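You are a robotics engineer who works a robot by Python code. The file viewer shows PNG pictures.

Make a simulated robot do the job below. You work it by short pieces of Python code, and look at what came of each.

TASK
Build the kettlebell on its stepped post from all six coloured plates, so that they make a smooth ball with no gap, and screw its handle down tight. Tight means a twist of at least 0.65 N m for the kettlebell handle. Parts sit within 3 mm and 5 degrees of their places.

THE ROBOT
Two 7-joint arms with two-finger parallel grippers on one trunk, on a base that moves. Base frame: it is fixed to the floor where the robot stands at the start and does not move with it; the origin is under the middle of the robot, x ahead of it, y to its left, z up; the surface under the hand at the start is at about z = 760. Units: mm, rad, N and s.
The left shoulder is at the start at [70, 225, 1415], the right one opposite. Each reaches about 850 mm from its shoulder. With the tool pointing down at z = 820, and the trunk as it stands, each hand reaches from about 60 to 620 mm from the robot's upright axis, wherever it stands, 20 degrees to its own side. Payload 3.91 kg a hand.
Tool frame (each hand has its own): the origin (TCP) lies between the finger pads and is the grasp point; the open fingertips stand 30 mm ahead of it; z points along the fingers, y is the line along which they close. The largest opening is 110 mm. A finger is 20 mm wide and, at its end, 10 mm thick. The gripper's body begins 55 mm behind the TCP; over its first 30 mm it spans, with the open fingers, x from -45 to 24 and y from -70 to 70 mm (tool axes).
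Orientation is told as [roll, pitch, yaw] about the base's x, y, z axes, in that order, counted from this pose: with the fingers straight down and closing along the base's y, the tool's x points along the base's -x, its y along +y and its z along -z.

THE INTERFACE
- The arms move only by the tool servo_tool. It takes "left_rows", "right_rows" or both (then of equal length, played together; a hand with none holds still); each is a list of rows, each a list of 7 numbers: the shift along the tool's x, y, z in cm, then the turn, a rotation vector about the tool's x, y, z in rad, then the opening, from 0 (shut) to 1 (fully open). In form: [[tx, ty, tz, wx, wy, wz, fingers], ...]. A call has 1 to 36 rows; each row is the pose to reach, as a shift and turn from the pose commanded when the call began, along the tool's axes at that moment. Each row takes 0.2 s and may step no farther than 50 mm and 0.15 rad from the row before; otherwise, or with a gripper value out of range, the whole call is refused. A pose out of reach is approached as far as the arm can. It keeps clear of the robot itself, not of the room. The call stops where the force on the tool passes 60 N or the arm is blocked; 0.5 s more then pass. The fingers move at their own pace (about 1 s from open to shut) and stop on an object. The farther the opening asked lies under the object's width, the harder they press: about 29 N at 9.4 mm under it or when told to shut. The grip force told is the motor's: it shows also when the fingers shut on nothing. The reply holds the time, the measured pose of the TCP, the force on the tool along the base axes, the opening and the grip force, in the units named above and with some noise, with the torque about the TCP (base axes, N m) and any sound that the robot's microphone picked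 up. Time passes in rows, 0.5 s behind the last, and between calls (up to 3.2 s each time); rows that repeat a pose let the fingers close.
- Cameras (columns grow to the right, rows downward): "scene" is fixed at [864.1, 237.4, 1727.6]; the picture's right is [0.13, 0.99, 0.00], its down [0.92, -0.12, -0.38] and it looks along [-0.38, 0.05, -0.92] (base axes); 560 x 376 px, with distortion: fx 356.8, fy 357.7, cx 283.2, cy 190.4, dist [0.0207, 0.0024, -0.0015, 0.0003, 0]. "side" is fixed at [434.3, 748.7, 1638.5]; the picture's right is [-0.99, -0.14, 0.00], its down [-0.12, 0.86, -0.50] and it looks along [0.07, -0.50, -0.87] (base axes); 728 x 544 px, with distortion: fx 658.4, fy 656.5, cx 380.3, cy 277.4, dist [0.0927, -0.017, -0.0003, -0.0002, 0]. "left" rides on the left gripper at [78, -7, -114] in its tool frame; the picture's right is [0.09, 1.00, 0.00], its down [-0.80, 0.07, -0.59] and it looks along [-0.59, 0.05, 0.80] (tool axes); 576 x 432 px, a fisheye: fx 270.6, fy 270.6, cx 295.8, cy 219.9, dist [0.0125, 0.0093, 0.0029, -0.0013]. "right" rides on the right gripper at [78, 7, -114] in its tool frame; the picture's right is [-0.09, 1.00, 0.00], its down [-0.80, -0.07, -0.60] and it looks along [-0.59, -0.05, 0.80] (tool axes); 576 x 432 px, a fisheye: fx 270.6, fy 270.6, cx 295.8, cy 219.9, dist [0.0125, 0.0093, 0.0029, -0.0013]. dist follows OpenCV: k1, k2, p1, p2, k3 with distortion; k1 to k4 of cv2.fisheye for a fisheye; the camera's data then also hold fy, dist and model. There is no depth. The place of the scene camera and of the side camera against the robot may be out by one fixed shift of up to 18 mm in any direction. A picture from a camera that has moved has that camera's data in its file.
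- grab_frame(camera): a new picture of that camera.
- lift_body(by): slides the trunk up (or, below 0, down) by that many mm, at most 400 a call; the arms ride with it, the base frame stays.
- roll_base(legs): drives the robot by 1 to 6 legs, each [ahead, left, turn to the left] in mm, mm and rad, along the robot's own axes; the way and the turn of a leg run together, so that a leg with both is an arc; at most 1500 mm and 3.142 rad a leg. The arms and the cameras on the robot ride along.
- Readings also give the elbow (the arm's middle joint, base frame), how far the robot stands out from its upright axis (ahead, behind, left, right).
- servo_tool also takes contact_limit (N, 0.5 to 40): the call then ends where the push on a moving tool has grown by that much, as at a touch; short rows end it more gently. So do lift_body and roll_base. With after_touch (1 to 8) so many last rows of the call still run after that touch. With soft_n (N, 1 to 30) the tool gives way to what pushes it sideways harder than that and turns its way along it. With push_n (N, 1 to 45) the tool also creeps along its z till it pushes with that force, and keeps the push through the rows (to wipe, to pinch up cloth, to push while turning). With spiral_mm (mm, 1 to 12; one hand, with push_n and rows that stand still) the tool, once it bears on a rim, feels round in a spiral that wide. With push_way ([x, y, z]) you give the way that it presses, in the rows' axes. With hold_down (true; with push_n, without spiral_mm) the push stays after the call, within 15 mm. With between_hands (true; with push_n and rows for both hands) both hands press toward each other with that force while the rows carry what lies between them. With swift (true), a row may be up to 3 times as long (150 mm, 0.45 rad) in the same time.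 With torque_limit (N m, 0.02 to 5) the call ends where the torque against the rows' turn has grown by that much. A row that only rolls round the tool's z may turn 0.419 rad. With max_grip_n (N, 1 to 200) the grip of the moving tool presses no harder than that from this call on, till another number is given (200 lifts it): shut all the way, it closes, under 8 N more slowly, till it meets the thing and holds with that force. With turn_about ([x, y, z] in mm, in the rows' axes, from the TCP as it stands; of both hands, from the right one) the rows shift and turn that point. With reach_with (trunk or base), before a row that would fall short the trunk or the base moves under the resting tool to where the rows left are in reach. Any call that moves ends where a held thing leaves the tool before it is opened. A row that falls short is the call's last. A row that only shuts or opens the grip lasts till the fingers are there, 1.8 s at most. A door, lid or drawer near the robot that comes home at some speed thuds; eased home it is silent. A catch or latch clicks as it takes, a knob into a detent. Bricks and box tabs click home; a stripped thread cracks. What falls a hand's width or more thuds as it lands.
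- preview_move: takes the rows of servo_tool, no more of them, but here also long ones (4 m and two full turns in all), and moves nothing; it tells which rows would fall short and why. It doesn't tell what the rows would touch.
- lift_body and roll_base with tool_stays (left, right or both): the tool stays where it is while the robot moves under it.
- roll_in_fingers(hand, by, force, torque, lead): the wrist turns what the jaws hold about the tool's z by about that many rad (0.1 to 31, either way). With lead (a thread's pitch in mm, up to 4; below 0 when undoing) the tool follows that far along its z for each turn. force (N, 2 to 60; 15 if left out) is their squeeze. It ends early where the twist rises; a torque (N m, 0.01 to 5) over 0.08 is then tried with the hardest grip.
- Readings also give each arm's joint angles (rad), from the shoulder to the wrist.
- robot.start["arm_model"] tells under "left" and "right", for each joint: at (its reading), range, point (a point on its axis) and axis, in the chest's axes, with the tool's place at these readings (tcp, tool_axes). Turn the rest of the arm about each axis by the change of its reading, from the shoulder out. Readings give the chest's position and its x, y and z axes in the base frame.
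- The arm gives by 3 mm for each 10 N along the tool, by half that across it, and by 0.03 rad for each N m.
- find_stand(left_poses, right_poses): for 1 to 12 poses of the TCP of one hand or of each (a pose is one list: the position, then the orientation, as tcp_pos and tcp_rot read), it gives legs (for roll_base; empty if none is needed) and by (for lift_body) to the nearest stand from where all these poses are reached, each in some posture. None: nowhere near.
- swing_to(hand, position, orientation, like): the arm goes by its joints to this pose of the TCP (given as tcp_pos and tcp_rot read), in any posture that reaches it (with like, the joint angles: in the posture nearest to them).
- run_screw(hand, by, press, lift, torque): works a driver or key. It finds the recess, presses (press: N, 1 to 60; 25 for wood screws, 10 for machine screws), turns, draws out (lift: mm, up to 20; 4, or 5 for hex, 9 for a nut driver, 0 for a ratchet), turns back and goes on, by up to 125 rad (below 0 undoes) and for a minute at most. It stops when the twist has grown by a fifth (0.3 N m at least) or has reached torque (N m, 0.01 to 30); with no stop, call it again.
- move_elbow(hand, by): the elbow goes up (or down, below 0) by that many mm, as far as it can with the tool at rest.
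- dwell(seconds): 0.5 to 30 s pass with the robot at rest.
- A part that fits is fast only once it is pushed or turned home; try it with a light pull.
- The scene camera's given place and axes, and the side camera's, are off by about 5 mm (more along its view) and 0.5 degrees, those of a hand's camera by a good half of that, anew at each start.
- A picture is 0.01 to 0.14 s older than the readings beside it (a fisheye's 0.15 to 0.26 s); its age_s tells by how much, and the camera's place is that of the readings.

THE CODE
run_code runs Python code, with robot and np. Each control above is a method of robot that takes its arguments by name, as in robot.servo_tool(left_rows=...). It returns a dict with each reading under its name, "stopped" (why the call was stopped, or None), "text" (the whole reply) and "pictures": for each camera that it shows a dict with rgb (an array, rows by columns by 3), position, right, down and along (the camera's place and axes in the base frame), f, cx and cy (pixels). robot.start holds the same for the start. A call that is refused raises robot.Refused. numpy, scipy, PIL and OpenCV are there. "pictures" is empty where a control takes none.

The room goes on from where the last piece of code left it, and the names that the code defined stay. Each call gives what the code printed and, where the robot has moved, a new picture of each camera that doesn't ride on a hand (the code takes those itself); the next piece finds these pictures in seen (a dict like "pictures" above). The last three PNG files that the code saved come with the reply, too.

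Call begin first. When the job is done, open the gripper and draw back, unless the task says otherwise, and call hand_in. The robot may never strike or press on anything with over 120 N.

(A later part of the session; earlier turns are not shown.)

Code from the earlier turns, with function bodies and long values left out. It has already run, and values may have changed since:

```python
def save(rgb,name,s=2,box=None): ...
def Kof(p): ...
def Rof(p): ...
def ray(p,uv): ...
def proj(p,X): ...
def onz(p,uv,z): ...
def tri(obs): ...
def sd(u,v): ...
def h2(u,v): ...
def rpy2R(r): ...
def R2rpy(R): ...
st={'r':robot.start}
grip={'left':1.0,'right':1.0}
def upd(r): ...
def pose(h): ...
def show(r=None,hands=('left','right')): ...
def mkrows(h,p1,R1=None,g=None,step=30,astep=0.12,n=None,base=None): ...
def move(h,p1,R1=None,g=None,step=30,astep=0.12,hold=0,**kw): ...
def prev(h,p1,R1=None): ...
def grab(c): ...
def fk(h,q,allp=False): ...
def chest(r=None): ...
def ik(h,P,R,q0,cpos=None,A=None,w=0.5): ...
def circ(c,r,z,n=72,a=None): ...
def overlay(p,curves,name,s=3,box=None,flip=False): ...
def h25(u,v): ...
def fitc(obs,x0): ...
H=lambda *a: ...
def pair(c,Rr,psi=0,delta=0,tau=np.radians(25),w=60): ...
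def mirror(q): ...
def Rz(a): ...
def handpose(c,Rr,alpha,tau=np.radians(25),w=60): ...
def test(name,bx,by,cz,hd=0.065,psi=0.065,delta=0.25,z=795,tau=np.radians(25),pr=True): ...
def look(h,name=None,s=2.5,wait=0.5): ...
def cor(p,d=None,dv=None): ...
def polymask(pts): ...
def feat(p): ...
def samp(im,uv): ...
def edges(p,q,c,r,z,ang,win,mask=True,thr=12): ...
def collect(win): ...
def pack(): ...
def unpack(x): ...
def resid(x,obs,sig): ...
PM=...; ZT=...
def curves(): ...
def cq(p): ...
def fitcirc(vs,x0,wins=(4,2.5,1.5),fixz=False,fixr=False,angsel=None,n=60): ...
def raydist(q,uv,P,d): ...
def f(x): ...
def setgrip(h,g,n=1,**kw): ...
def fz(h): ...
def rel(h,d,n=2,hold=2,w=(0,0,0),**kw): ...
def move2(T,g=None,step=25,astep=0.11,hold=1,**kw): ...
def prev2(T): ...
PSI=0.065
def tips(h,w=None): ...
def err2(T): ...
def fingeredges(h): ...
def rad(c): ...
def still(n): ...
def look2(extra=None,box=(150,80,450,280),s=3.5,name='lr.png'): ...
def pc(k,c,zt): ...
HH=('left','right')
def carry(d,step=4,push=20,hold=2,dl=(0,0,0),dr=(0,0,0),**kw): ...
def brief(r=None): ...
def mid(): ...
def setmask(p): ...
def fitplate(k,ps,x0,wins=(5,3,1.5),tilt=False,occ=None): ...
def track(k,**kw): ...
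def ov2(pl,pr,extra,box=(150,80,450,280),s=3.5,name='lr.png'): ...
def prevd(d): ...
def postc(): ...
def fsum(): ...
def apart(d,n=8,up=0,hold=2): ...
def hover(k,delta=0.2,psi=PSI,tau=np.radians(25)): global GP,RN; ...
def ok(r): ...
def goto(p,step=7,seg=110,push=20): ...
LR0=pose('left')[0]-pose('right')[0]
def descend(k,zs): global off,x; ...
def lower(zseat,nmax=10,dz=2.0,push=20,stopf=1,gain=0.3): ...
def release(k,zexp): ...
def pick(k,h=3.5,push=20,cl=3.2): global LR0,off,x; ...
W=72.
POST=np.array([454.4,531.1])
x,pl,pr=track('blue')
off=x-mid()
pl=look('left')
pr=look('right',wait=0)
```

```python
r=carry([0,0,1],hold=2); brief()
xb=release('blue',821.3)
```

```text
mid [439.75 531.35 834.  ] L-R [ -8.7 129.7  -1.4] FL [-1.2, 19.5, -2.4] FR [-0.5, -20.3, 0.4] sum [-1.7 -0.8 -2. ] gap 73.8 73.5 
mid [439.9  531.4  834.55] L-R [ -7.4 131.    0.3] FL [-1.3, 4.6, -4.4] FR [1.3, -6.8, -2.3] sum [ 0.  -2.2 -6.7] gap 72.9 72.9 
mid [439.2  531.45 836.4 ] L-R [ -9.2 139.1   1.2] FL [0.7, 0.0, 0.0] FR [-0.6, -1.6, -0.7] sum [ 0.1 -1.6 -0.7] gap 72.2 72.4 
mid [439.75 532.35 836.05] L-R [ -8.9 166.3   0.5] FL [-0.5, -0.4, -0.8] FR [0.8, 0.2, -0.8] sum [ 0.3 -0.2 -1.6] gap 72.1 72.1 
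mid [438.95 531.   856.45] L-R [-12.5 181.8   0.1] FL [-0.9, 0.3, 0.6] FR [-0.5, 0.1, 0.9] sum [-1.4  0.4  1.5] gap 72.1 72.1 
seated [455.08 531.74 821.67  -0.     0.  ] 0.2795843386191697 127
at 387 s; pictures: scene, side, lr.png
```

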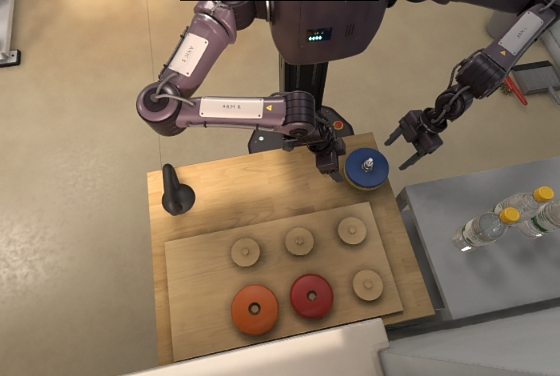

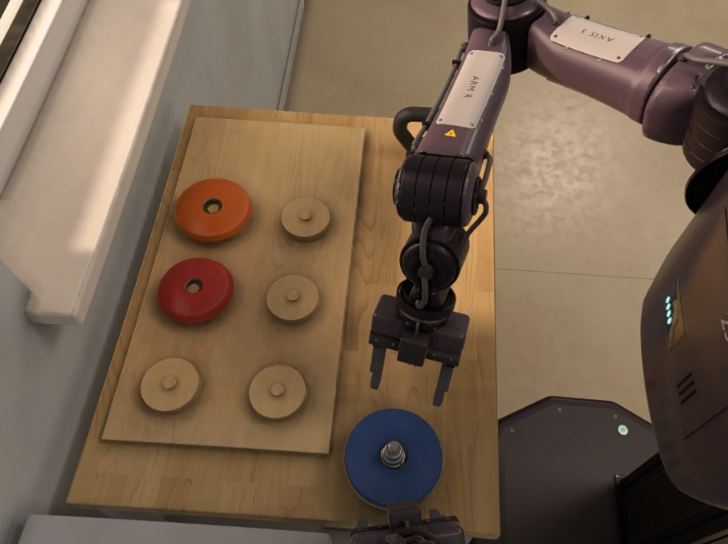

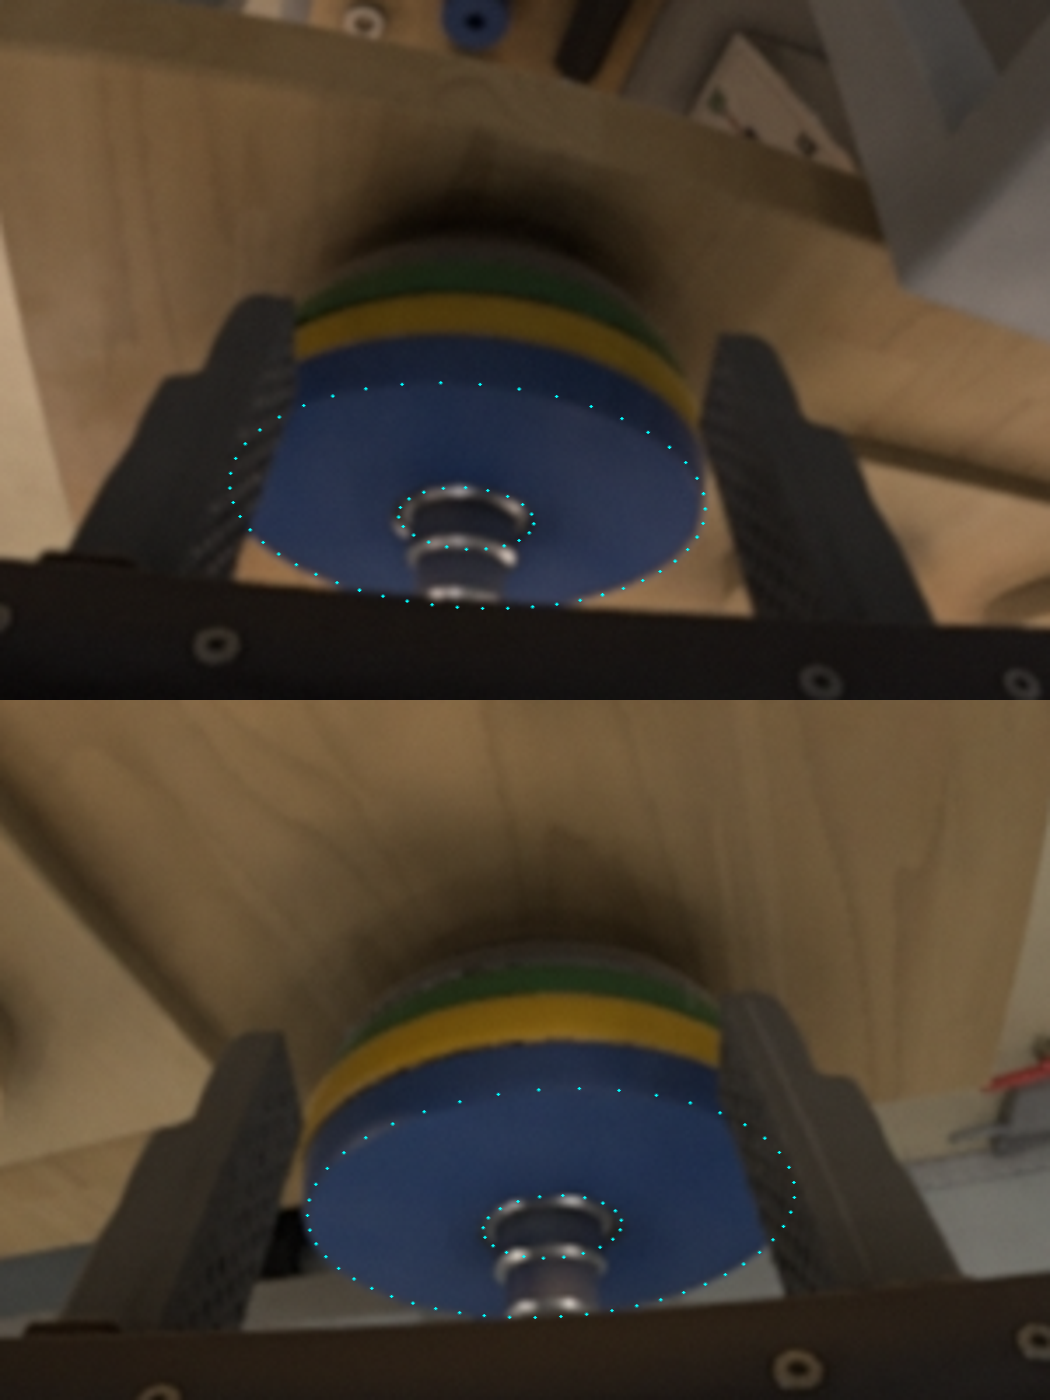

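```python
r=move2(pair([*POST,895],76,PSI,0.2,w=72),step=15); brief()
W=76.
r=move2(pair([600,470,900],66,PSI,0.31,w=W),g=W/110,step=20); brief()
r=upd(robot.roll_base(legs=[[3,-285,0]])); print(r['stopped'],r['robot x, y, heading'],r['chest position'])
r=upd(robot.lift_body(by=1135-st['r']['chest position'][2],tool_stays='both')); show(); print(r['chest position'])
prev2(pair([*PM['orange'][:2],885],66,PSI,0.31,w=W)); prev2(pair([*PM['orange'][:2],785],57,PSI,0.31,w=W))
```

```text
mid [435.95 529.55 918.95] L-R [-10.7 174.1  -0.5] FL [-0.3, 0.1, -0.5] FR [0.6, -0.3, -0.6] sum [ 0.3 -0.2 -1.1] gap 72.1 72.1 
mid [578.   467.9  922.05] L-R [ -9.4 145.4   2.5] FL [0.6, 0.2, -0.6] FR [0.0, 0.1, 0.4] sum [ 0.6  0.3 -0.2] gap 76.0 76.2 
None [74.7, 145.4, 0.063] [80.4, 148.2, 1129.2]
t 394.2 stopped None
  left [593.7, 249.1, 922.8] [-0.002, -0.44, -1.198] F [-0.3, 0.7, -0.9] T [0.02, -0.01, 0.03] gap 76.0 gf 0.0 q [1.567, 0.698, -1.459, 1.721, -1.246, 0.11, 1.358]
  right [604.9, 105.6, 919.6] [0.008, -0.437, 1.324] F [-0.1, -0.1, -0.3] T [0.01, -0.01, 0.0] gap 76.2 gf 0.2 q [1.557, 0.716, -1.456, 1.714, -1.253, 0.119, 1.33]
[80.1, 149.8, 1132.4]
every row is in reach
every row is in reach
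at 394 s; pictures: scene, side
```

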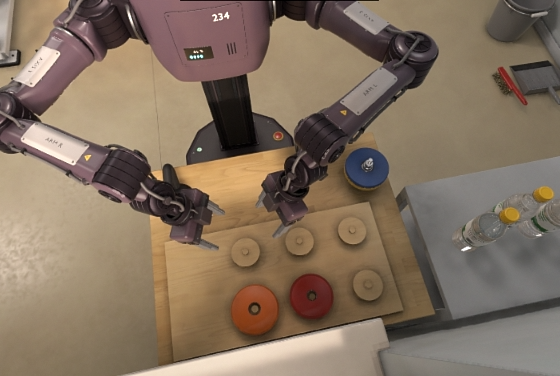

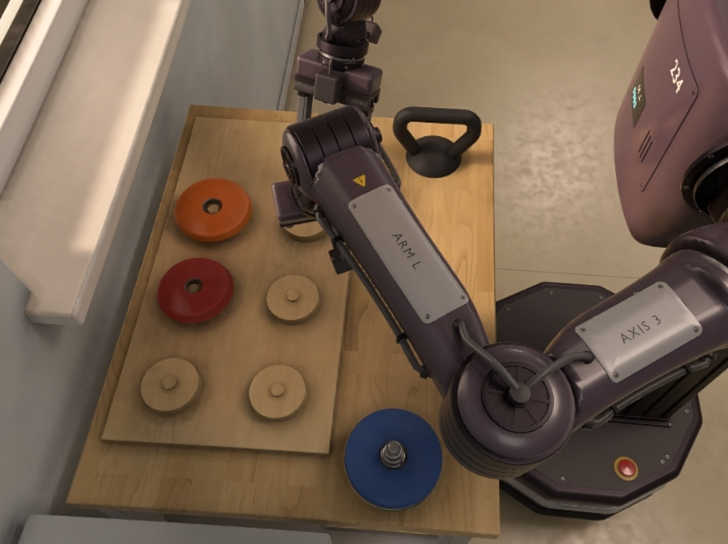

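```python
hover('orange',delta=0.31)
```

```text
mid [764.2 177.3 908.6] L-R [ -7.8 146.8  -2.4] FL [-0.5, -0.3, -0.5] FR [0.3, 0.1, 0.4] sum [-0.2 -0.2 -0.1] gap 76.0 76.2 
mid [764.   175.5  839.65] L-R [ -9.8 139.    3.3] FL [-0.7, 0.0, -0.2] FR [-0.9, -0.3, 0.2] sum [-1.6 -0.3  0. ] gap 76.0 76.2 
  err left [ 0.78  2.69 -3.34] [-4.96 -1.96 -1.8 ]
  err right [ 0.22 -0.22 -0.04] [-2.59  0.65 -0.2 ]
t 399.1 stopped None
  left [759.1, 245.0, 841.3] [0.0, -0.431, -1.194] F [-0.7, 0.0, -0.2] T [-0.01, 0.03, -0.02] gap 76.0 gf 0.2 q [1.532, 0.126, -1.709, 0.59, -1.124, 0.389, 0.871]
  right [768.9, 106.0, 838.0] [0.0, -0.439, 1.326] F [-0.9, -0.3, 0.2] T [-0.01, 0.01, 0.03] gap 76.2 gf 0.0 q [1.527, 0.183, -1.705, 0.592, -1.14, 0.41, 0.803]
  | left joints allow a turn about the tool's z of: [4.712, -2.793]
  | right joints allow a turn about the tool's z of: [2.793, -4.538]
plate [787.59 179.49 802.18   0.    -0.  ] 0.16758525088959317 161
at 400 s; pictures: scene, side, lr.png
```

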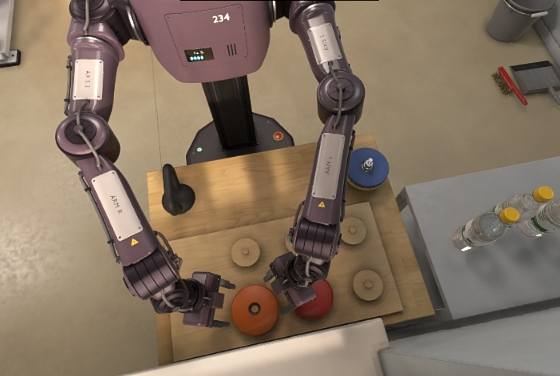

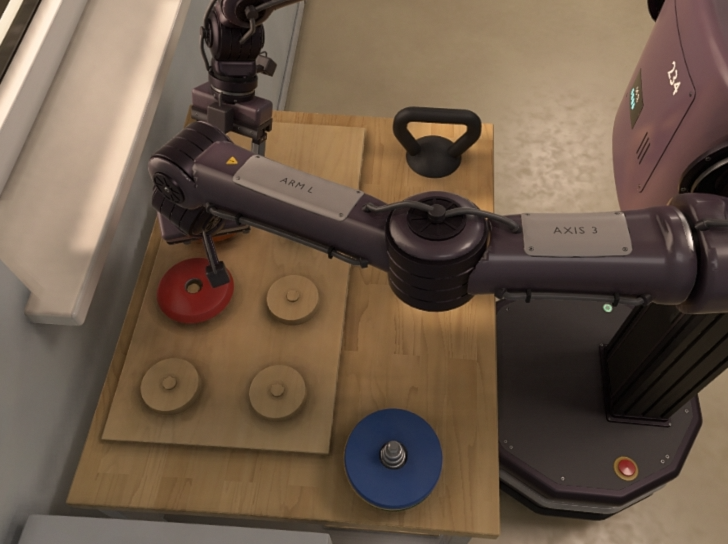

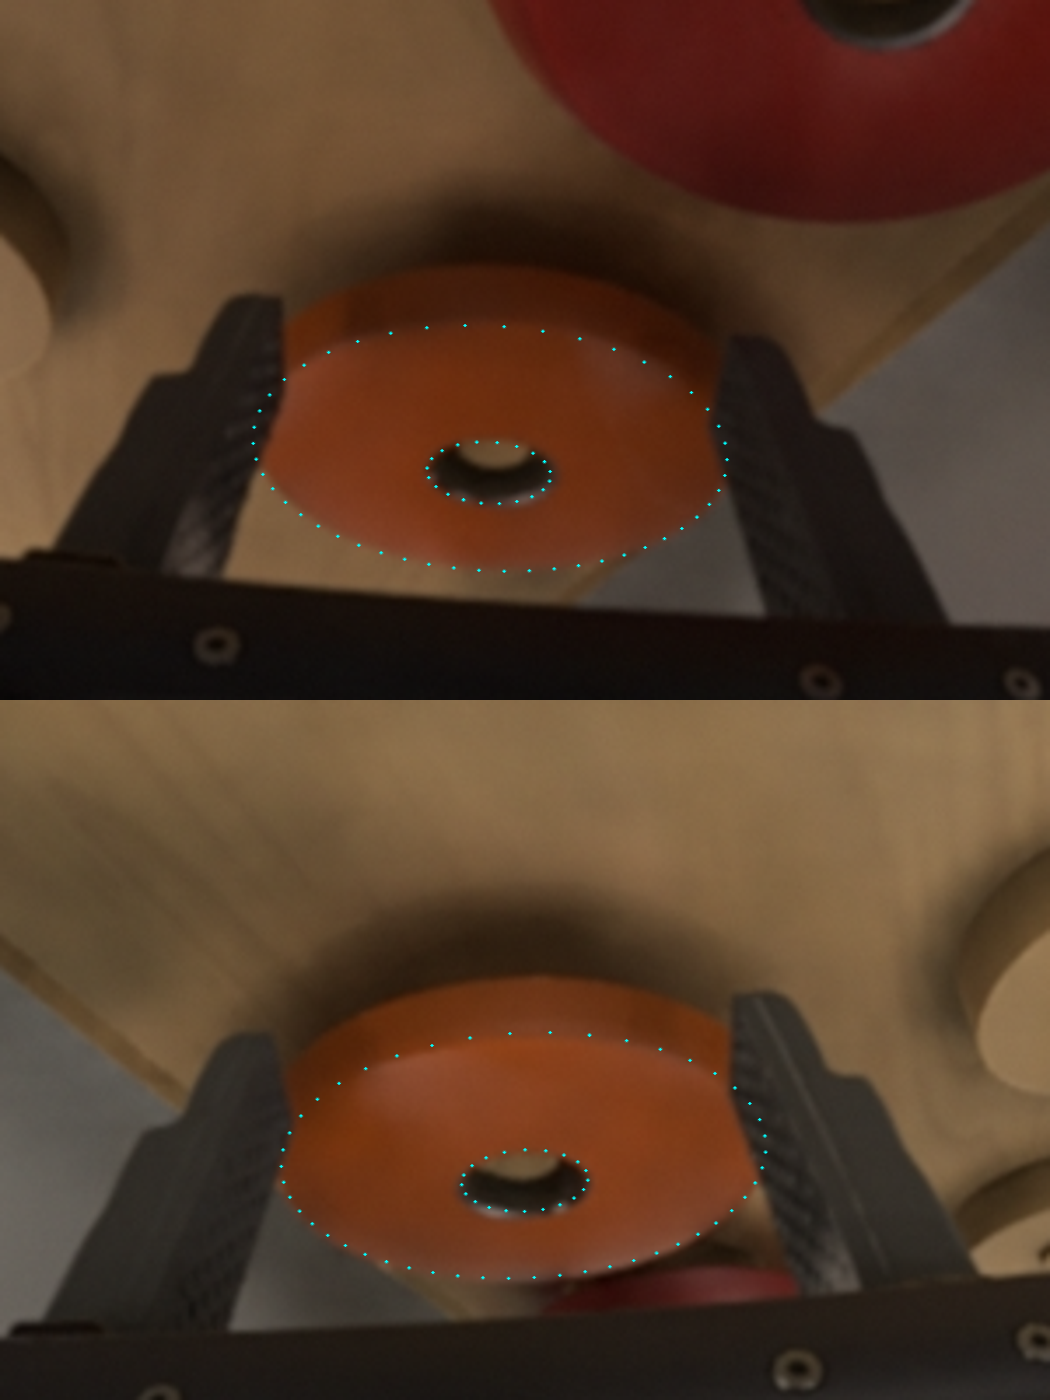

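```python
def pick(k,h=4,push=20,cl=3.5):
    global off,x,LR0
    Rm=max(PM[k][2:4]); zt=ZT-11.7-h
    r=move2(pair([*PM[k][:2],807],Rm+cl,**GP),step=6,hold=2); brief(); rad(PM[k])
    r=move2(pair([*PM[k][:2],zt],Rm+cl,**GP),step=4,contact_limit=4); brief(); rad(PM[k])
    if r['stopped']: return
    r=move2(pair([*PM[k][:2],zt],PM[k][3]+0.7,**GP),step=2,hold=2); brief(); rad(PM[k])
    ez={hh:zt-tips(hh)[:,2].mean() for hh in HH}
    r=carry([0,0,0],dl=[0,0,ez['left']*0.8],dr=[0,0,ez['right']*0.8],hold=2,push=None); brief(); rad(PM[k])
    if max(tips(hh)[:,2].max() for hh in HH)>788.3: print('tips too high'); return
    r=carry([0,0,0],hold=8,push=8); brief()
    r=carry([0,0,0],hold=6,push=push); brief(); rad(PM[k])
    off=np.r_[PM[k][:2],ZT]-mid(); LR0=pose('left')[0]-pose('right')[0]
    r=carry([0,0,7],step=2,push=push); brief()
    r=upd(robot.dwell(seconds=1.5)); brief()
    x,pl,pr=track(k); off=x-mid(); ov2(pl,pr,pc(k,x,x[2]))
PM['orange'][:2]=[787.4,178.8]
pick('orange')
```

```text
mid [766.05 178.95 829.5 ] L-R [ -8.3 137.7  -3.2] FL [0.0, 0.4, 0.8] FR [0.1, 1.1, 0.6] sum [0.1 1.5 1.4] gap 76.0 76.2 
  tips left r [63.09 65.37] z [804.66 805.28]
  tips right r [62.49 61.75] z [808.39 807.91]
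mid [766.35 177.6  808.6 ] L-R [-11.3 133.2   4. ] FL [-0.2, 0.5, -0.1] FR [0.4, 0.3, 0.0] sum [ 0.2  0.8 -0.1] gap 76.0 76.2 
  tips left r [62.57 61.45] z [787.65 787.44]
  tips right r [61.84 60.36] z [783.44 783.86]
mid [766.85 177.1  809.85] L-R [ -6.9 129.   -0.7] FL [0.3, -0.2, -0.1] FR [0.1, 1.1, 0.7] sum [0.4 0.9 0.6] gap 76.0 76.2 
  tips left r [58.73 59.51] z [786.76 786.69]
  tips right r [59.94 60.79] z [787.16 786.95]
mid [766.7  177.2  809.75] L-R [ -7.2 129.6  -0.7] FL [-0.5, 0.2, 0.0] FR [0.1, 0.6, 0.7] sum [-0.4  0.8  0.7] gap 76.0 76.2 
  tips left r [59.12 59.86] z [786.59 786.66]
  tips right r [60.12 60.91] z [787.06 786.85]
mid [766.35 177.55 808.6 ] L-R [ -7.3 121.3  -1.8] FL [-2.4, 8.5, -1.1] FR [0.8, -8.6, 0.5] sum [-1.6 -0.1 -0.6] gap 76.5 76.3 
mid [768.95 176.7  807.7 ] L-R [ -7.7 117.4  -1. ] FL [-2.6, 20.2, -1.9] FR [2.4, -20.1, -0.9] sum [-0.2  0.1 -2.8] gap 77.2 77.4 
  tips left r [53.63 56.74] z [783.77 784.05]
  tips right r [58.79 54.54] z [784.99 784.35]
mid [768.4  176.25 812.25] L-R [ -6.8 117.9  -0.9] FL [-3.3, 18.9, -4.5] FR [3.4, -18.8, -4.3] sum [ 0.1  0.1 -8.8] gap 77.3 77.5 
mid [768.35 176.35 812.35] L-R [ -6.7 117.9  -0.9] FL [-2.8, 19.6, -5.3] FR [2.5, -19.4, -4.2] sum [-0.3  0.2 -9.5] gap 77.3 77.5 
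plate [790.23 177.93 807.22] tilt [ 0. -0.] res 0.23 67 off [21.83  1.58 -5.13]
at 412 s; pictures: scene, side, lr.png
```

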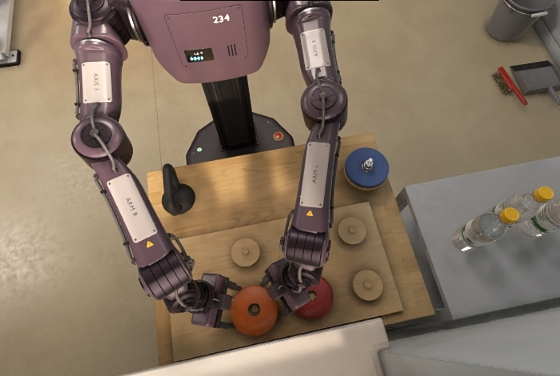

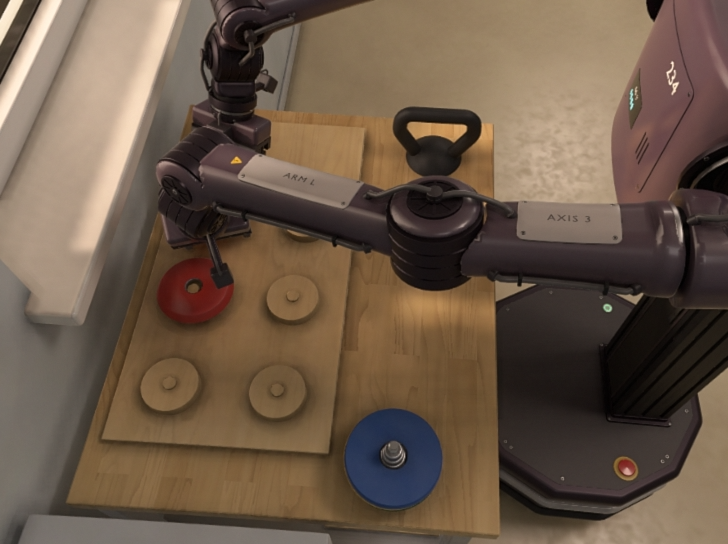

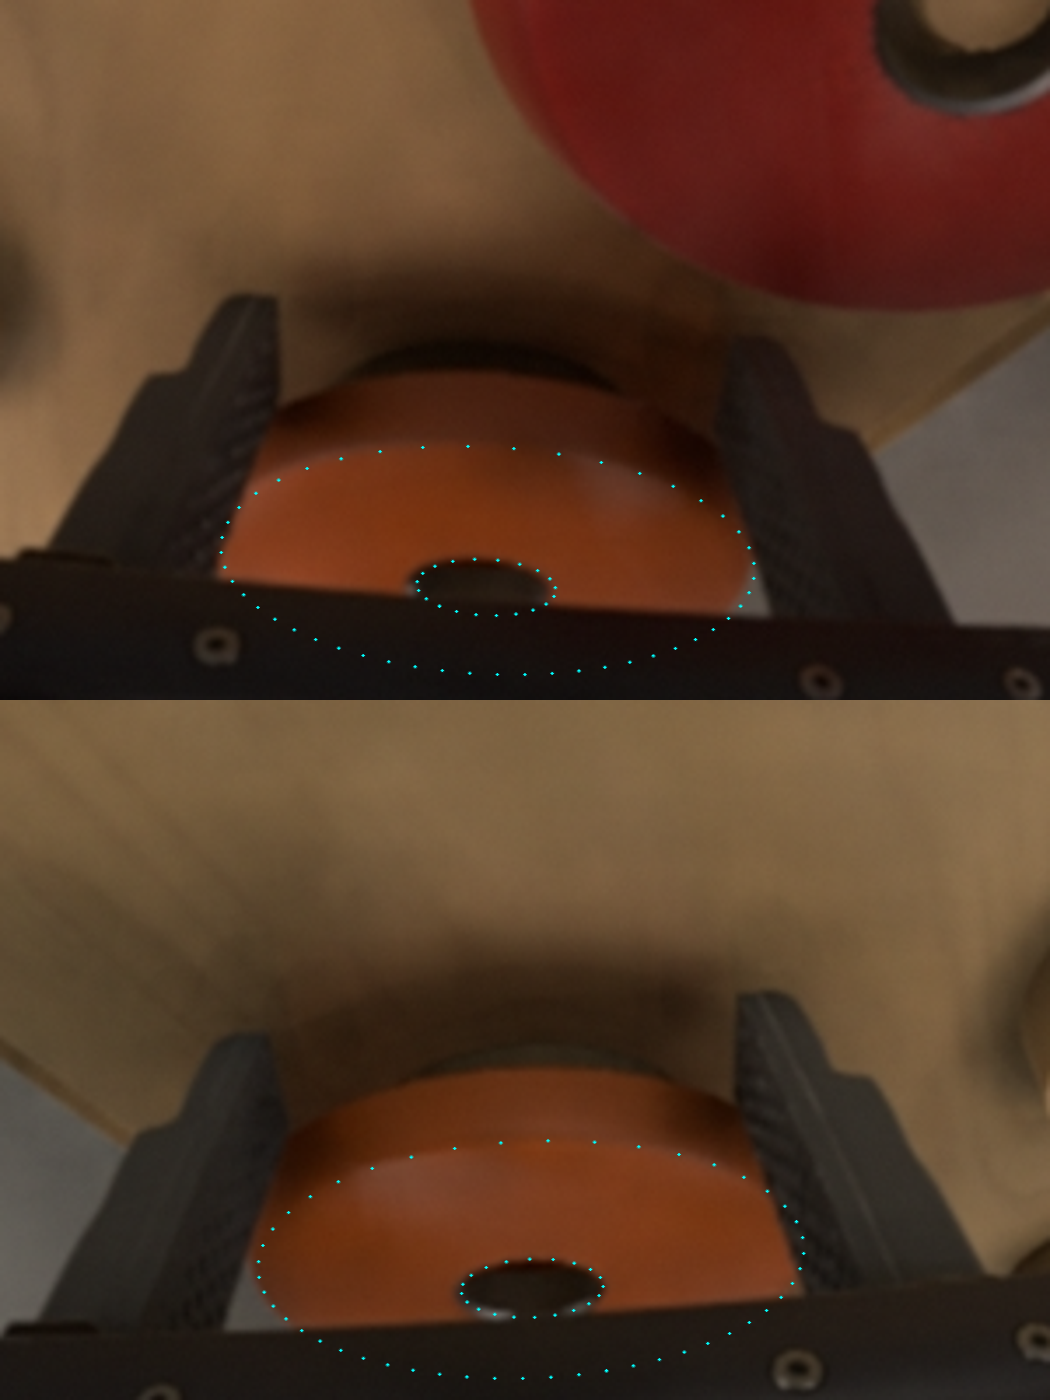

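```python
goto([*x[:2],828],step=3)
goto([*x[:2],845],step=4)
goto([650,175,850])
r=upd(robot.roll_base(legs=[[0,190,0]],contact_limit=15)); brief(); print(r['robot x, y, heading'],r['chest position']); show()
x,pl,pr=track('orange'); off=x-mid(); ov2(pl,pr,pc('orange',x,x[2]))
```

```text
mid [768.7  176.85 834.15] L-R [ -6.  117.5  -0.1] FL [-2.8, 19.4, -4.7] FR [2.2, -19.9, -4.4] sum [-0.6 -0.5 -9.1] gap 77.6 77.5 
mid [767.35 176.85 850.1 ] L-R [ -7.5 116.9  -0.4] FL [-1.5, 19.5, -4.8] FR [1.1, -20.7, -3.6] sum [-0.4 -1.2 -8.4] gap 77.6 77.5 
mid [695.75 176.1  851.55] L-R [ -7.7 117.8   0.7] FL [-2.8, 19.4, -4.0] FR [1.9, -19.0, -4.9] sum [-0.9  0.4 -8.9] gap 77.7 77.7 
mid [627.1  173.   854.65] L-R [ -6.8 119.4  -1.9] FL [-1.1, 20.0, -4.2] FR [1.1, -20.3, -3.6] sum [ 0.  -0.3 -7.8] gap 77.7 77.8 
mid [614.9  365.35 854.7 ] L-R [ -6.2 116.7  -2.4] FL [-0.5, 21.0, -4.4] FR [1.0, -20.4, -3.8] sum [ 0.5  0.6 -8.2] gap 77.7 77.8 
[65.5, 341.7, 0.063] [69.9, 344.2, 1131.0]
t 427.6 stopped None
  left [611.8, 423.7, 853.5] [-0.003, -0.419, -1.162] F [-0.5, 21.0, -4.4] T [0.42, 0.12, 0.77] gap 77.7 gf 5.3 q [1.421, 0.572, -1.456, 1.539, -1.194, -0.016, 1.279]
  right [618.0, 307.0, 855.9] [-0.005, -0.404, 1.291] F [1.0, -20.4, -3.8] T [-0.47, 0.04, -0.75] gap 77.8 gf 4.8 q [1.426, 0.621, -1.454, 1.553, -1.211, 0.0, 1.244]
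plate [636.66 364.37 847.93] tilt [ 0. -0.] res 0.31 79 off [21.91  1.27 -7.12]
at 428 s; pictures: scene, side, lr.png
```

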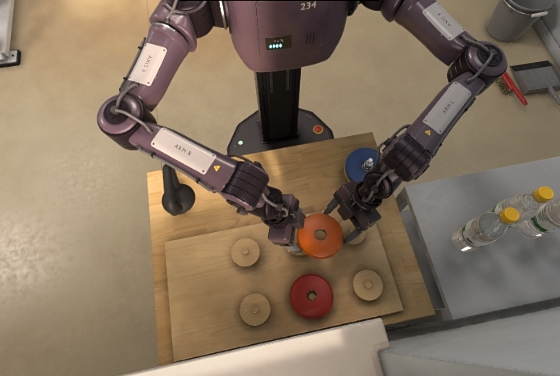

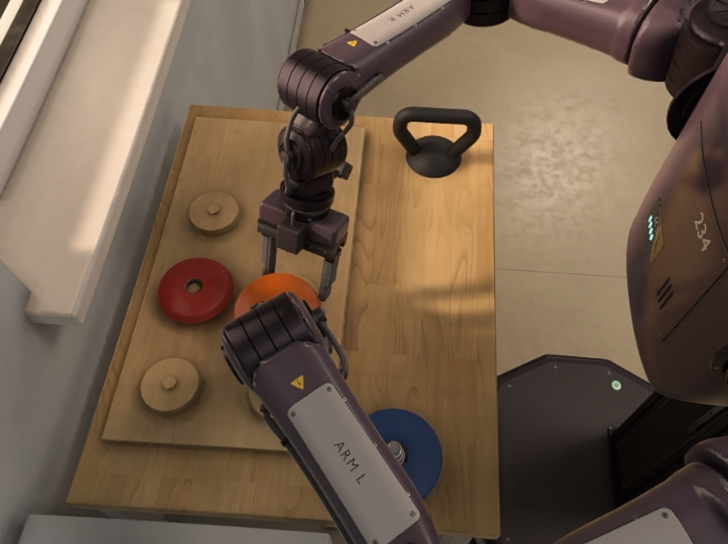

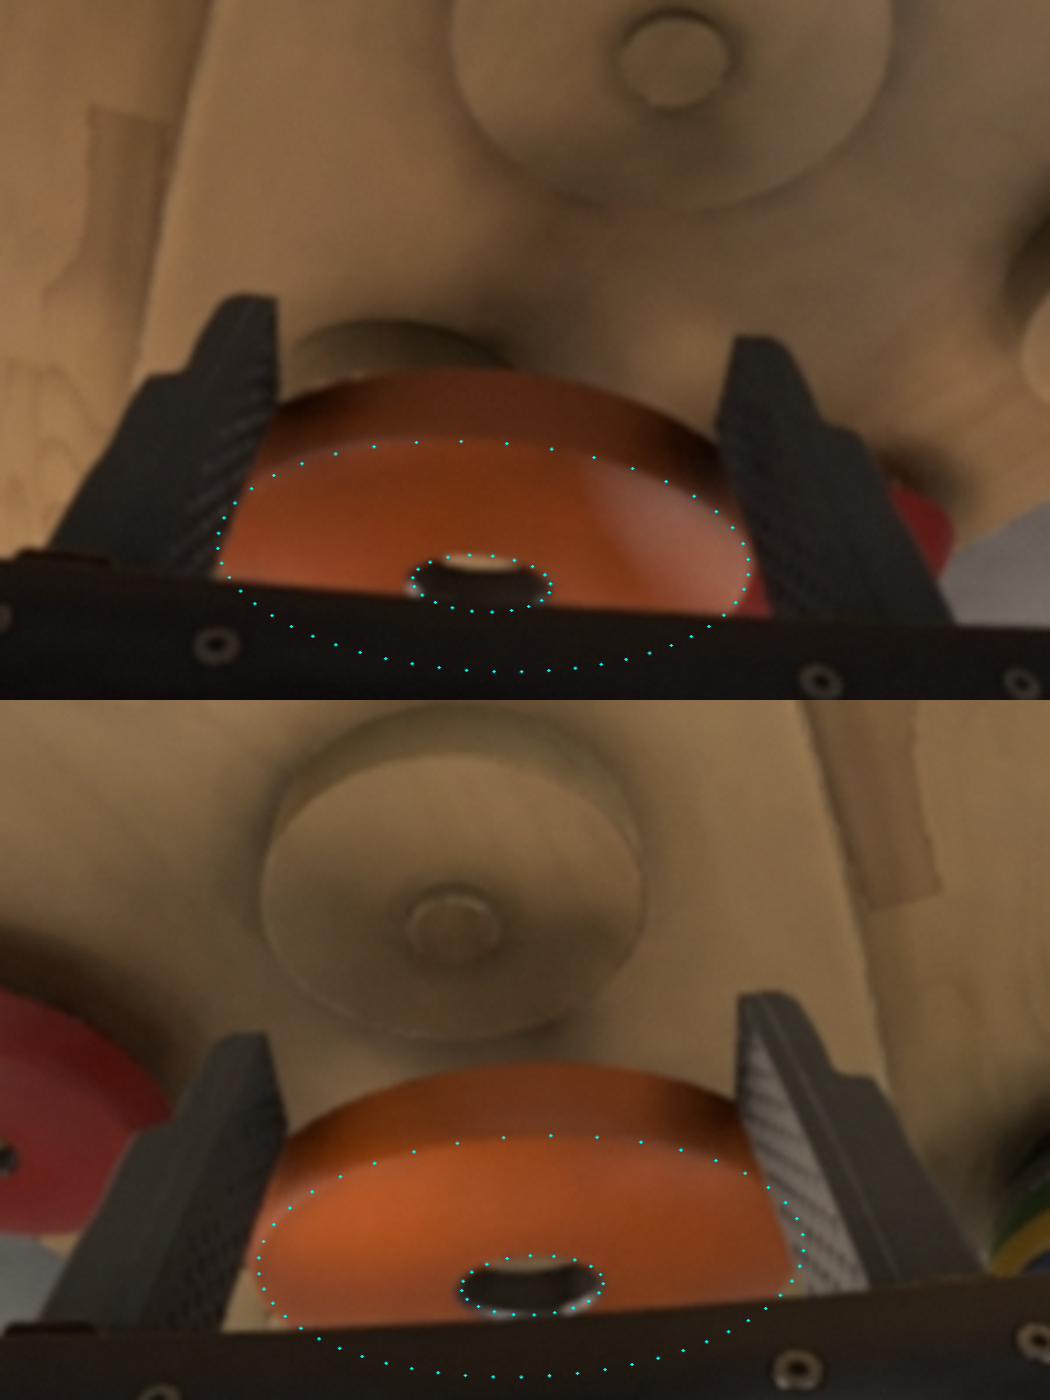

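```python
r=upd(robot.lift_body(by=52,contact_limit=15)); brief(); ok(r)
prevd(np.r_[POST,900]-(mid()+off)); prevd(np.r_[POST,835]-(mid()+off))
```

```text
mid [615.6  363.   906.95] L-R [ -5.  117.2  -1.3] FL [-0.7, 20.5, -4.3] FR [1.5, -19.6, -4.0] sum [ 0.8  0.9 -8.3] gap 77.9 77.8 
every row is in reach
every row is in reach
at 432 s; pictures: scene, side
```

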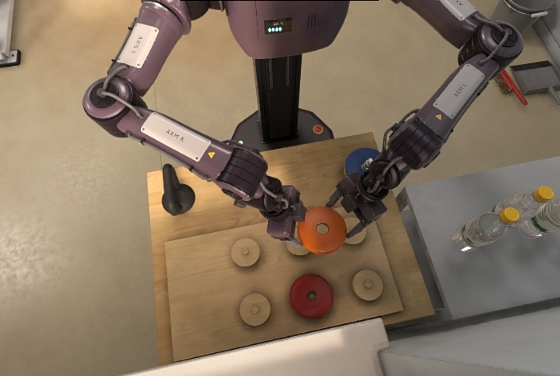

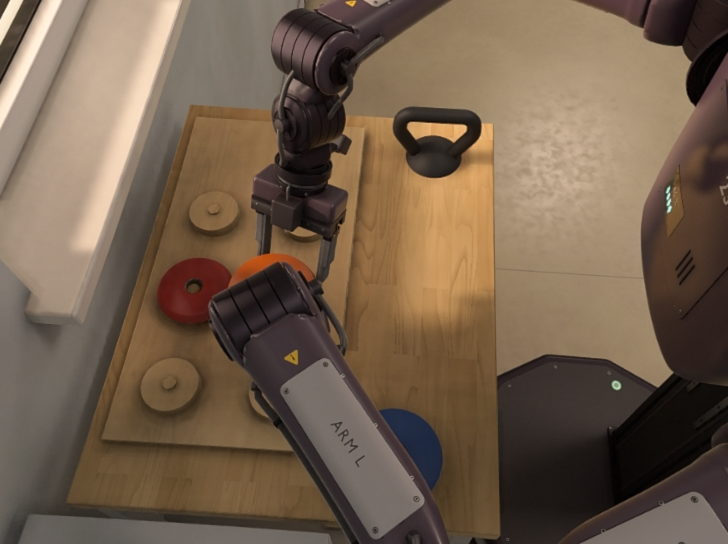

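```python
goto([*POST,900])
x,pl,pr=track('orange'); off=x-mid()
assert np.linalg.norm(x[:2]-POST)<4
pl,pr=descend('orange',(882,862,849))
lower(821.9); rad(POST)
pl=look('left'); pr=look('right',wait=0); ov2(pl,pr,[])
```

```text
mid [554.15 419.35 906.9 ] L-R [ -8.3 117.5   0.8] FL [-0.4, 21.0, -3.2] FR [0.3, -20.7, -5.4] sum [-0.1  0.3 -8.6] gap 77.9 77.8 
mid [493.25 475.6  906.8 ] L-R [ -7.7 117.4  -1.4] FL [0.7, 19.8, -3.8] FR [0.6, -18.9, -5.8] sum [ 1.3  0.9 -9.6] gap 77.5 77.8 
mid [433.05 530.   907.2 ] L-R [ -7.5 118.2  -0.2] FL [-0.3, 20.1, -3.2] FR [-0.4, -20.0, -4.6] sum [-0.7  0.1 -7.8] gap 77.5 77.8 
plate [453.47 530.34 902.25] tilt [ 0. -0.] res 0.35 76 off [20.47  0.19 -5.  ]
mid [434.05 531.3  887.85] L-R [ -8.5 118.   -0.7] FL [0.5, 20.0, -3.5] FR [-0.2, -20.2, -4.9] sum [ 0.3 -0.2 -8.4] gap 77.7 77.8 
plate [454.73 530.57 879.84] tilt [-0. -0.] res 0.32 79 off [20.63 -0.68 -8.01]
mid [433.95 531.9  868.4 ] L-R [ -9.1 117.6   0.8] FL [-0.2, 20.7, -3.4] FR [-0.1, -20.3, -4.9] sum [-0.3  0.4 -8.3] gap 77.5 77.8 
plate [454.26 532.66 862.36] tilt [ 0. -0.] res 0.31 78 off [20.31  0.76 -6.04]
mid [434.65 529.95 855.5 ] L-R [ -6.9 118.5   0. ] FL [-0.4, 20.3, -3.0] FR [0.3, -19.5, -4.9] sum [-0.1  0.8 -7.9] gap 77.7 77.8 
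plate [454.35 530.39 848.21] tilt [ 0. -0.] res 0.26 82 off [19.7   0.44 -7.24]
mid [433.5  529.75 853.45] L-R [ -7.8 115.9  -0.5] FL [-0.1, 20.0, -3.9] FR [0.2, -20.8, -4.8] sum [ 0.1 -0.8 -8.7] gap 78.0 77.8 
    tip z [829.77 829.91 830.26 829.75]
mid [433.75 529.   850.85] L-R [ -8.3 118.2  -0.3] FL [0.7, 19.7, -3.9] FR [-0.1, -19.3, -4.4] sum [ 0.6  0.4 -8.3] gap 78.0 77.8 
    tip z [827.27 827.41 827.56 827.05]
mid [433.4 530.5 849.9] L-R [ -8.6 118.   -0.6] FL [-0.4, 21.0, -1.2] FR [-0.8, -19.5, -4.0] sum [-1.2  1.5 -5.2] gap 77.6 77.8 
    tip z [826.25 826.32 826.8  826.3 ]
mid [433.3  529.25 847.65] L-R [ -9.2 117.3   0.3] FL [-0.6, 22.2, -2.6] FR [-1.4, -21.9, -4.4] sum [-2.   0.3 -7. ] gap 77.5 77.8 
    tip z [824.34 824.55 823.98 823.63]
mid [432.6  529.5  847.75] L-R [ -8.  116.2   0.9] FL [0.9, 20.4, -1.5] FR [1.4, -19.0, -1.7] sum [ 2.3  1.4 -3.2] gap 77.5 77.8 
    tip z [824.8  825.01 823.94 823.44]
mid [432.65 529.45 847.5 ] L-R [ -8.1 116.3   1.2] FL [-1.8, 21.0, 4.5] FR [-1.4, -19.8, 2.2] sum [-3.2  1.2  6.7] gap 77.5 77.8 
    tip z [824.73 825.01 823.42 823.28]
  tips left r [56.91 55.41] z [824.73 825.01]
  tips right r [55.87 57.54] z [823.42 823.28]
at 457 s; pictures: scene, side, lr.png
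```

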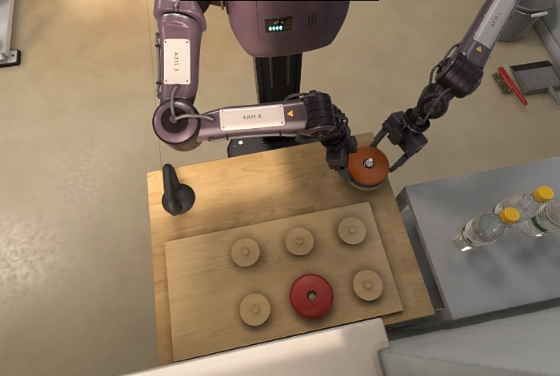

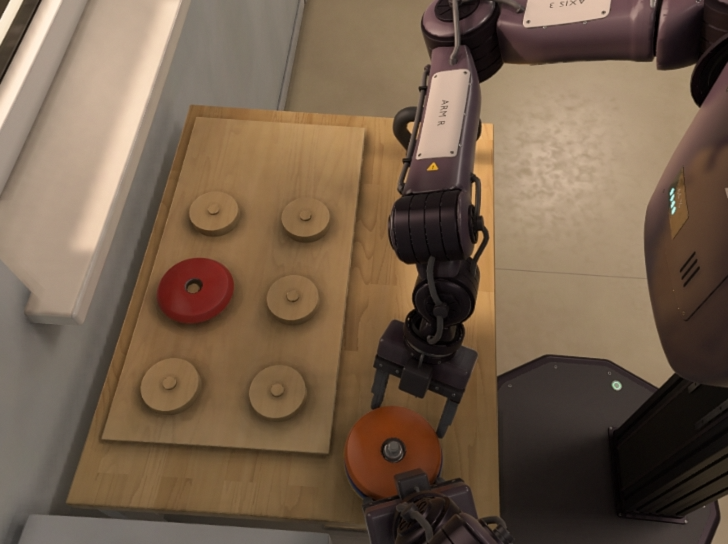

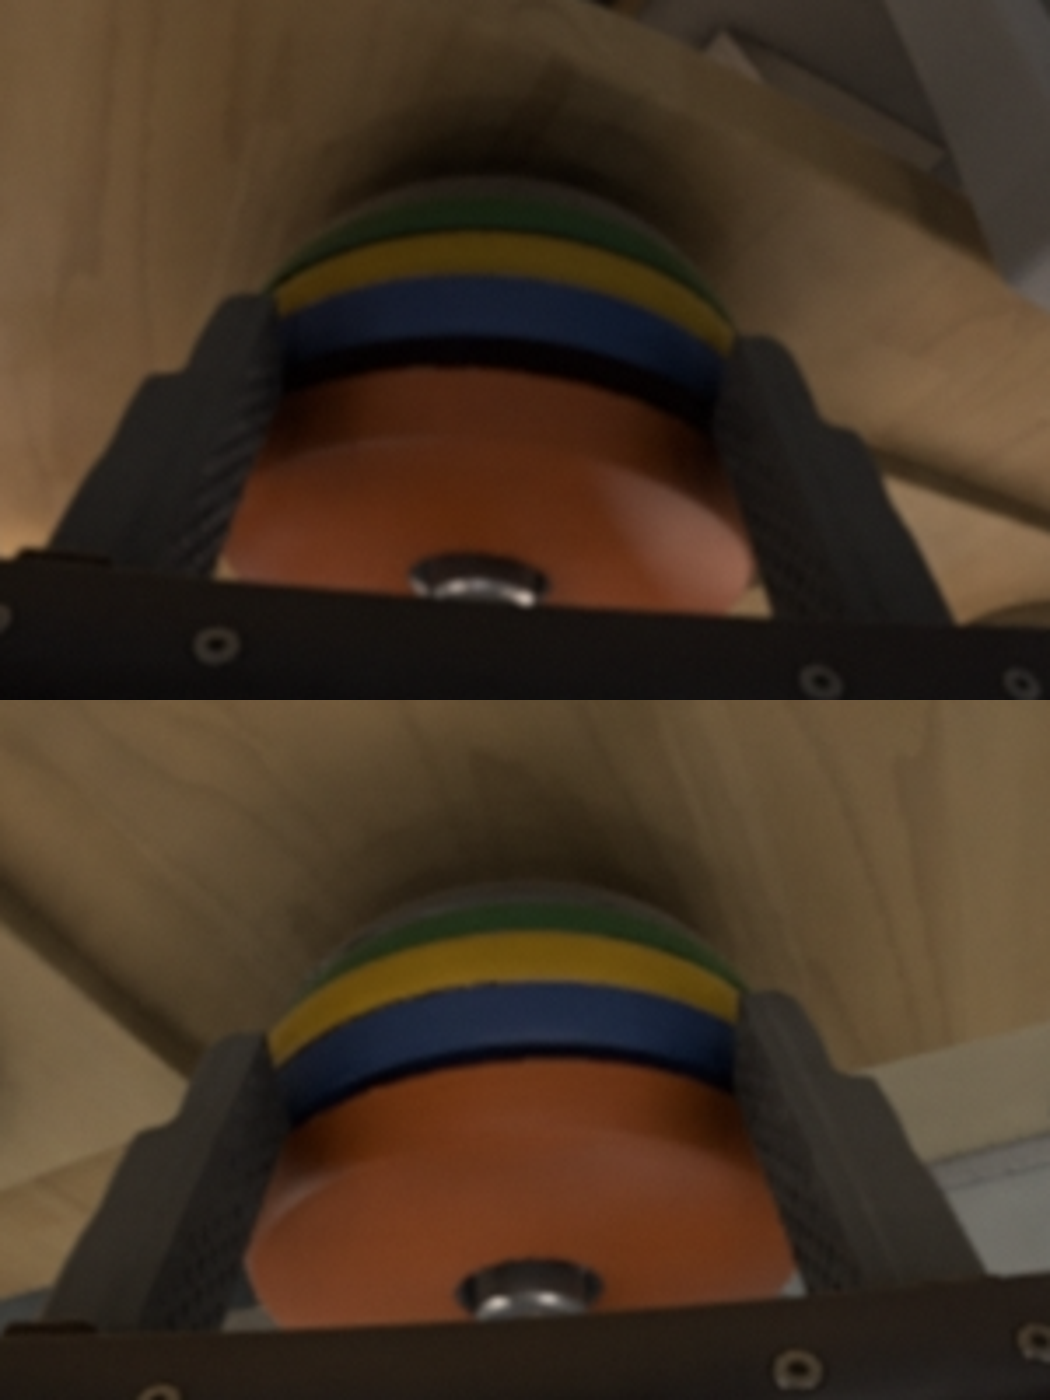

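```python
r=carry([0,0,1.8],hold=2); brief()
xo=release('orange',833.5)
```

```text
mid [432.65 529.45 847.55] L-R [ -8.1 116.3   1.1] FL [-1.0, 20.9, 1.2] FR [-1.0, -19.1, -2.1] sum [-2.   1.8 -0.9] gap 77.5 77.8 
mid [433.95 529.7  846.45] L-R [ -9.3 120.2   0.1] FL [0.5, 7.8, -0.3] FR [0.6, -4.3, -4.4] sum [ 1.1  3.5 -4.7] gap 76.4 76.8 
mid [433.75 529.   847.15] L-R [-10.7 128.   -3.3] FL [1.4, 2.8, 0.0] FR [-0.5, -0.8, 0.0] sum [0.9 2.  0. ] gap 76.3 76.1 
mid [436.45 528.55 848.7 ] L-R [-10.3 154.1  -2.8] FL [0.2, 0.0, -0.7] FR [-0.5, 0.3, 0.0] sum [-0.3  0.3 -0.7] gap 76.1 76.1 
mid [435.95 528.05 868.15] L-R [-12.3 172.1  -2.5] FL [-0.1, -0.2, 0.2] FR [0.4, 0.1, 0.1] sum [ 0.3 -0.1  0.3] gap 76.1 76.1 
seated [454.21 530.68 833.58  -0.    -0.  ] 0.21347240771595202 141
at 467 s; pictures: scene, side, lr.png
```

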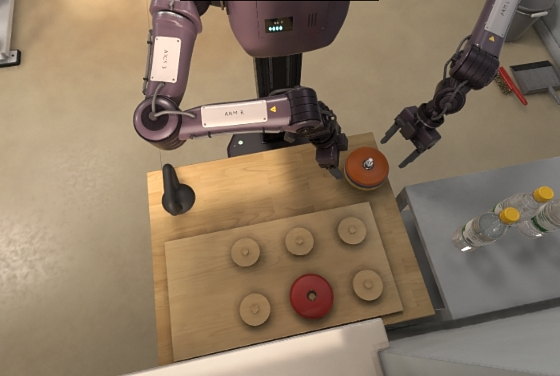

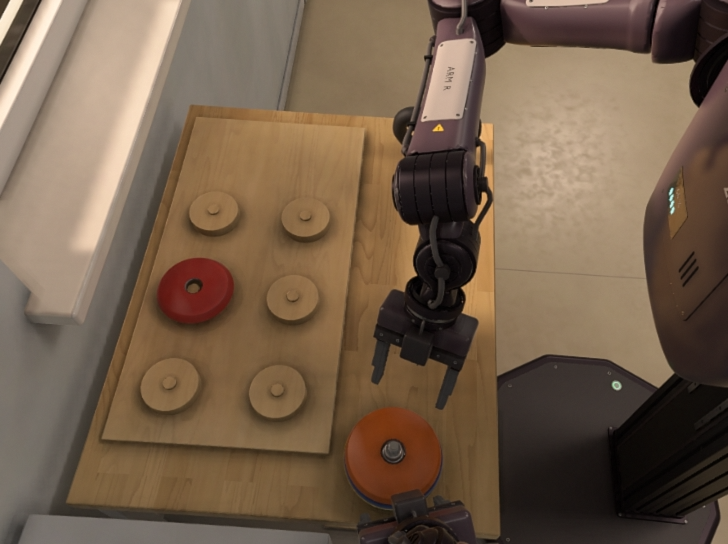

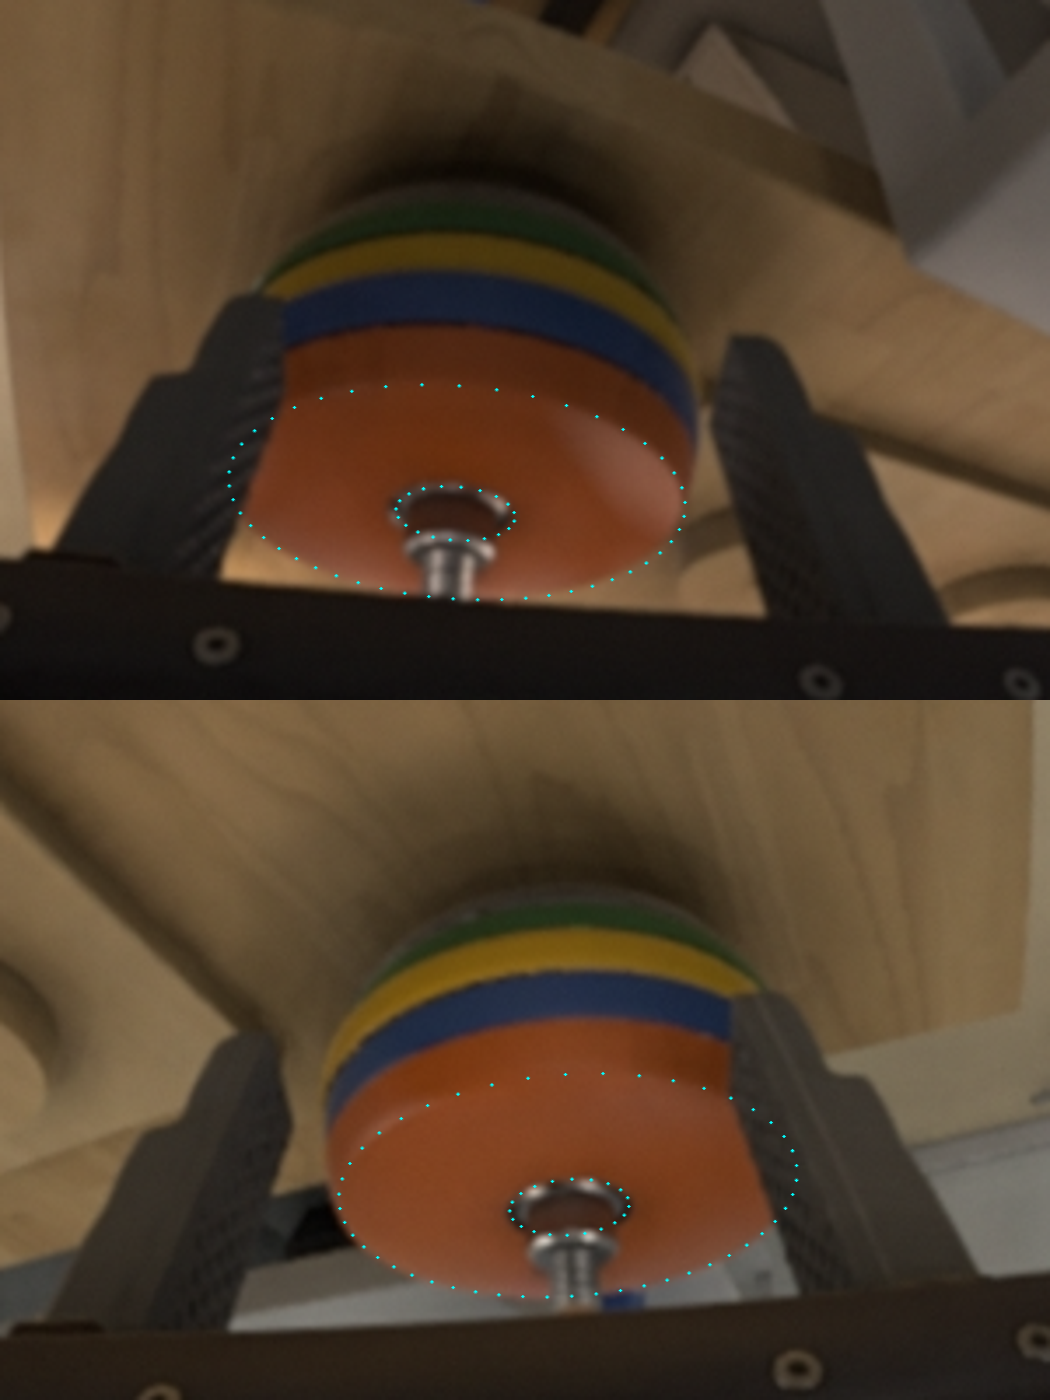

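```python
r=move2(pair([*POST,895],74,PSI,0.31,w=76),step=15); brief()
W=70.
r=move2(pair([620,360,895],62,PSI,0.30,w=W),g=W/110,step=20); brief()
r=upd(robot.roll_base(legs=[[0,-35,0]])); print(r['stopped'],r['robot x, y, heading'],r['chest position'])
r=upd(robot.lift_body(by=1135-st['r']['chest position'][2],tool_stays='both')); brief(); print(r['chest position'])
prev2(pair([*PM['red'][:2],885],61,PSI,0.30,w=W)); prev2(pair([*PM['red'][:2],785],53,PSI,0.30,w=W))
```

```text
mid [427.55 530.05 918.7 ] L-R [-12.9 159.5   0. ] FL [0.5, -0.4, 0.0] FR [0.1, -0.2, 0.2] sum [ 0.6 -0.6  0.2] gap 76.1 76.1 
mid [600.7  357.8  919.25] L-R [ -4.8 141.8   1.1] FL [-0.1, 0.2, 0.3] FR [-0.3, -1.0, -0.6] sum [-0.4 -0.8 -0.3] gap 70.2 70.1 
None [65.5, 309.1, 0.06] [71.2, 305.5, 1186.1]
mid [603.   322.75 918.4 ] L-R [ -5.8 141.9  -0.2] FL [-0.1, -0.2, 0.2] FR [-0.6, 0.3, 0.0] sum [-0.7  0.1  0.2] gap 70.2 70.1 
[70.8, 305.9, 1136.9]
every row is in reach
every row is in reach
at 475 s; pictures: scene, side
```

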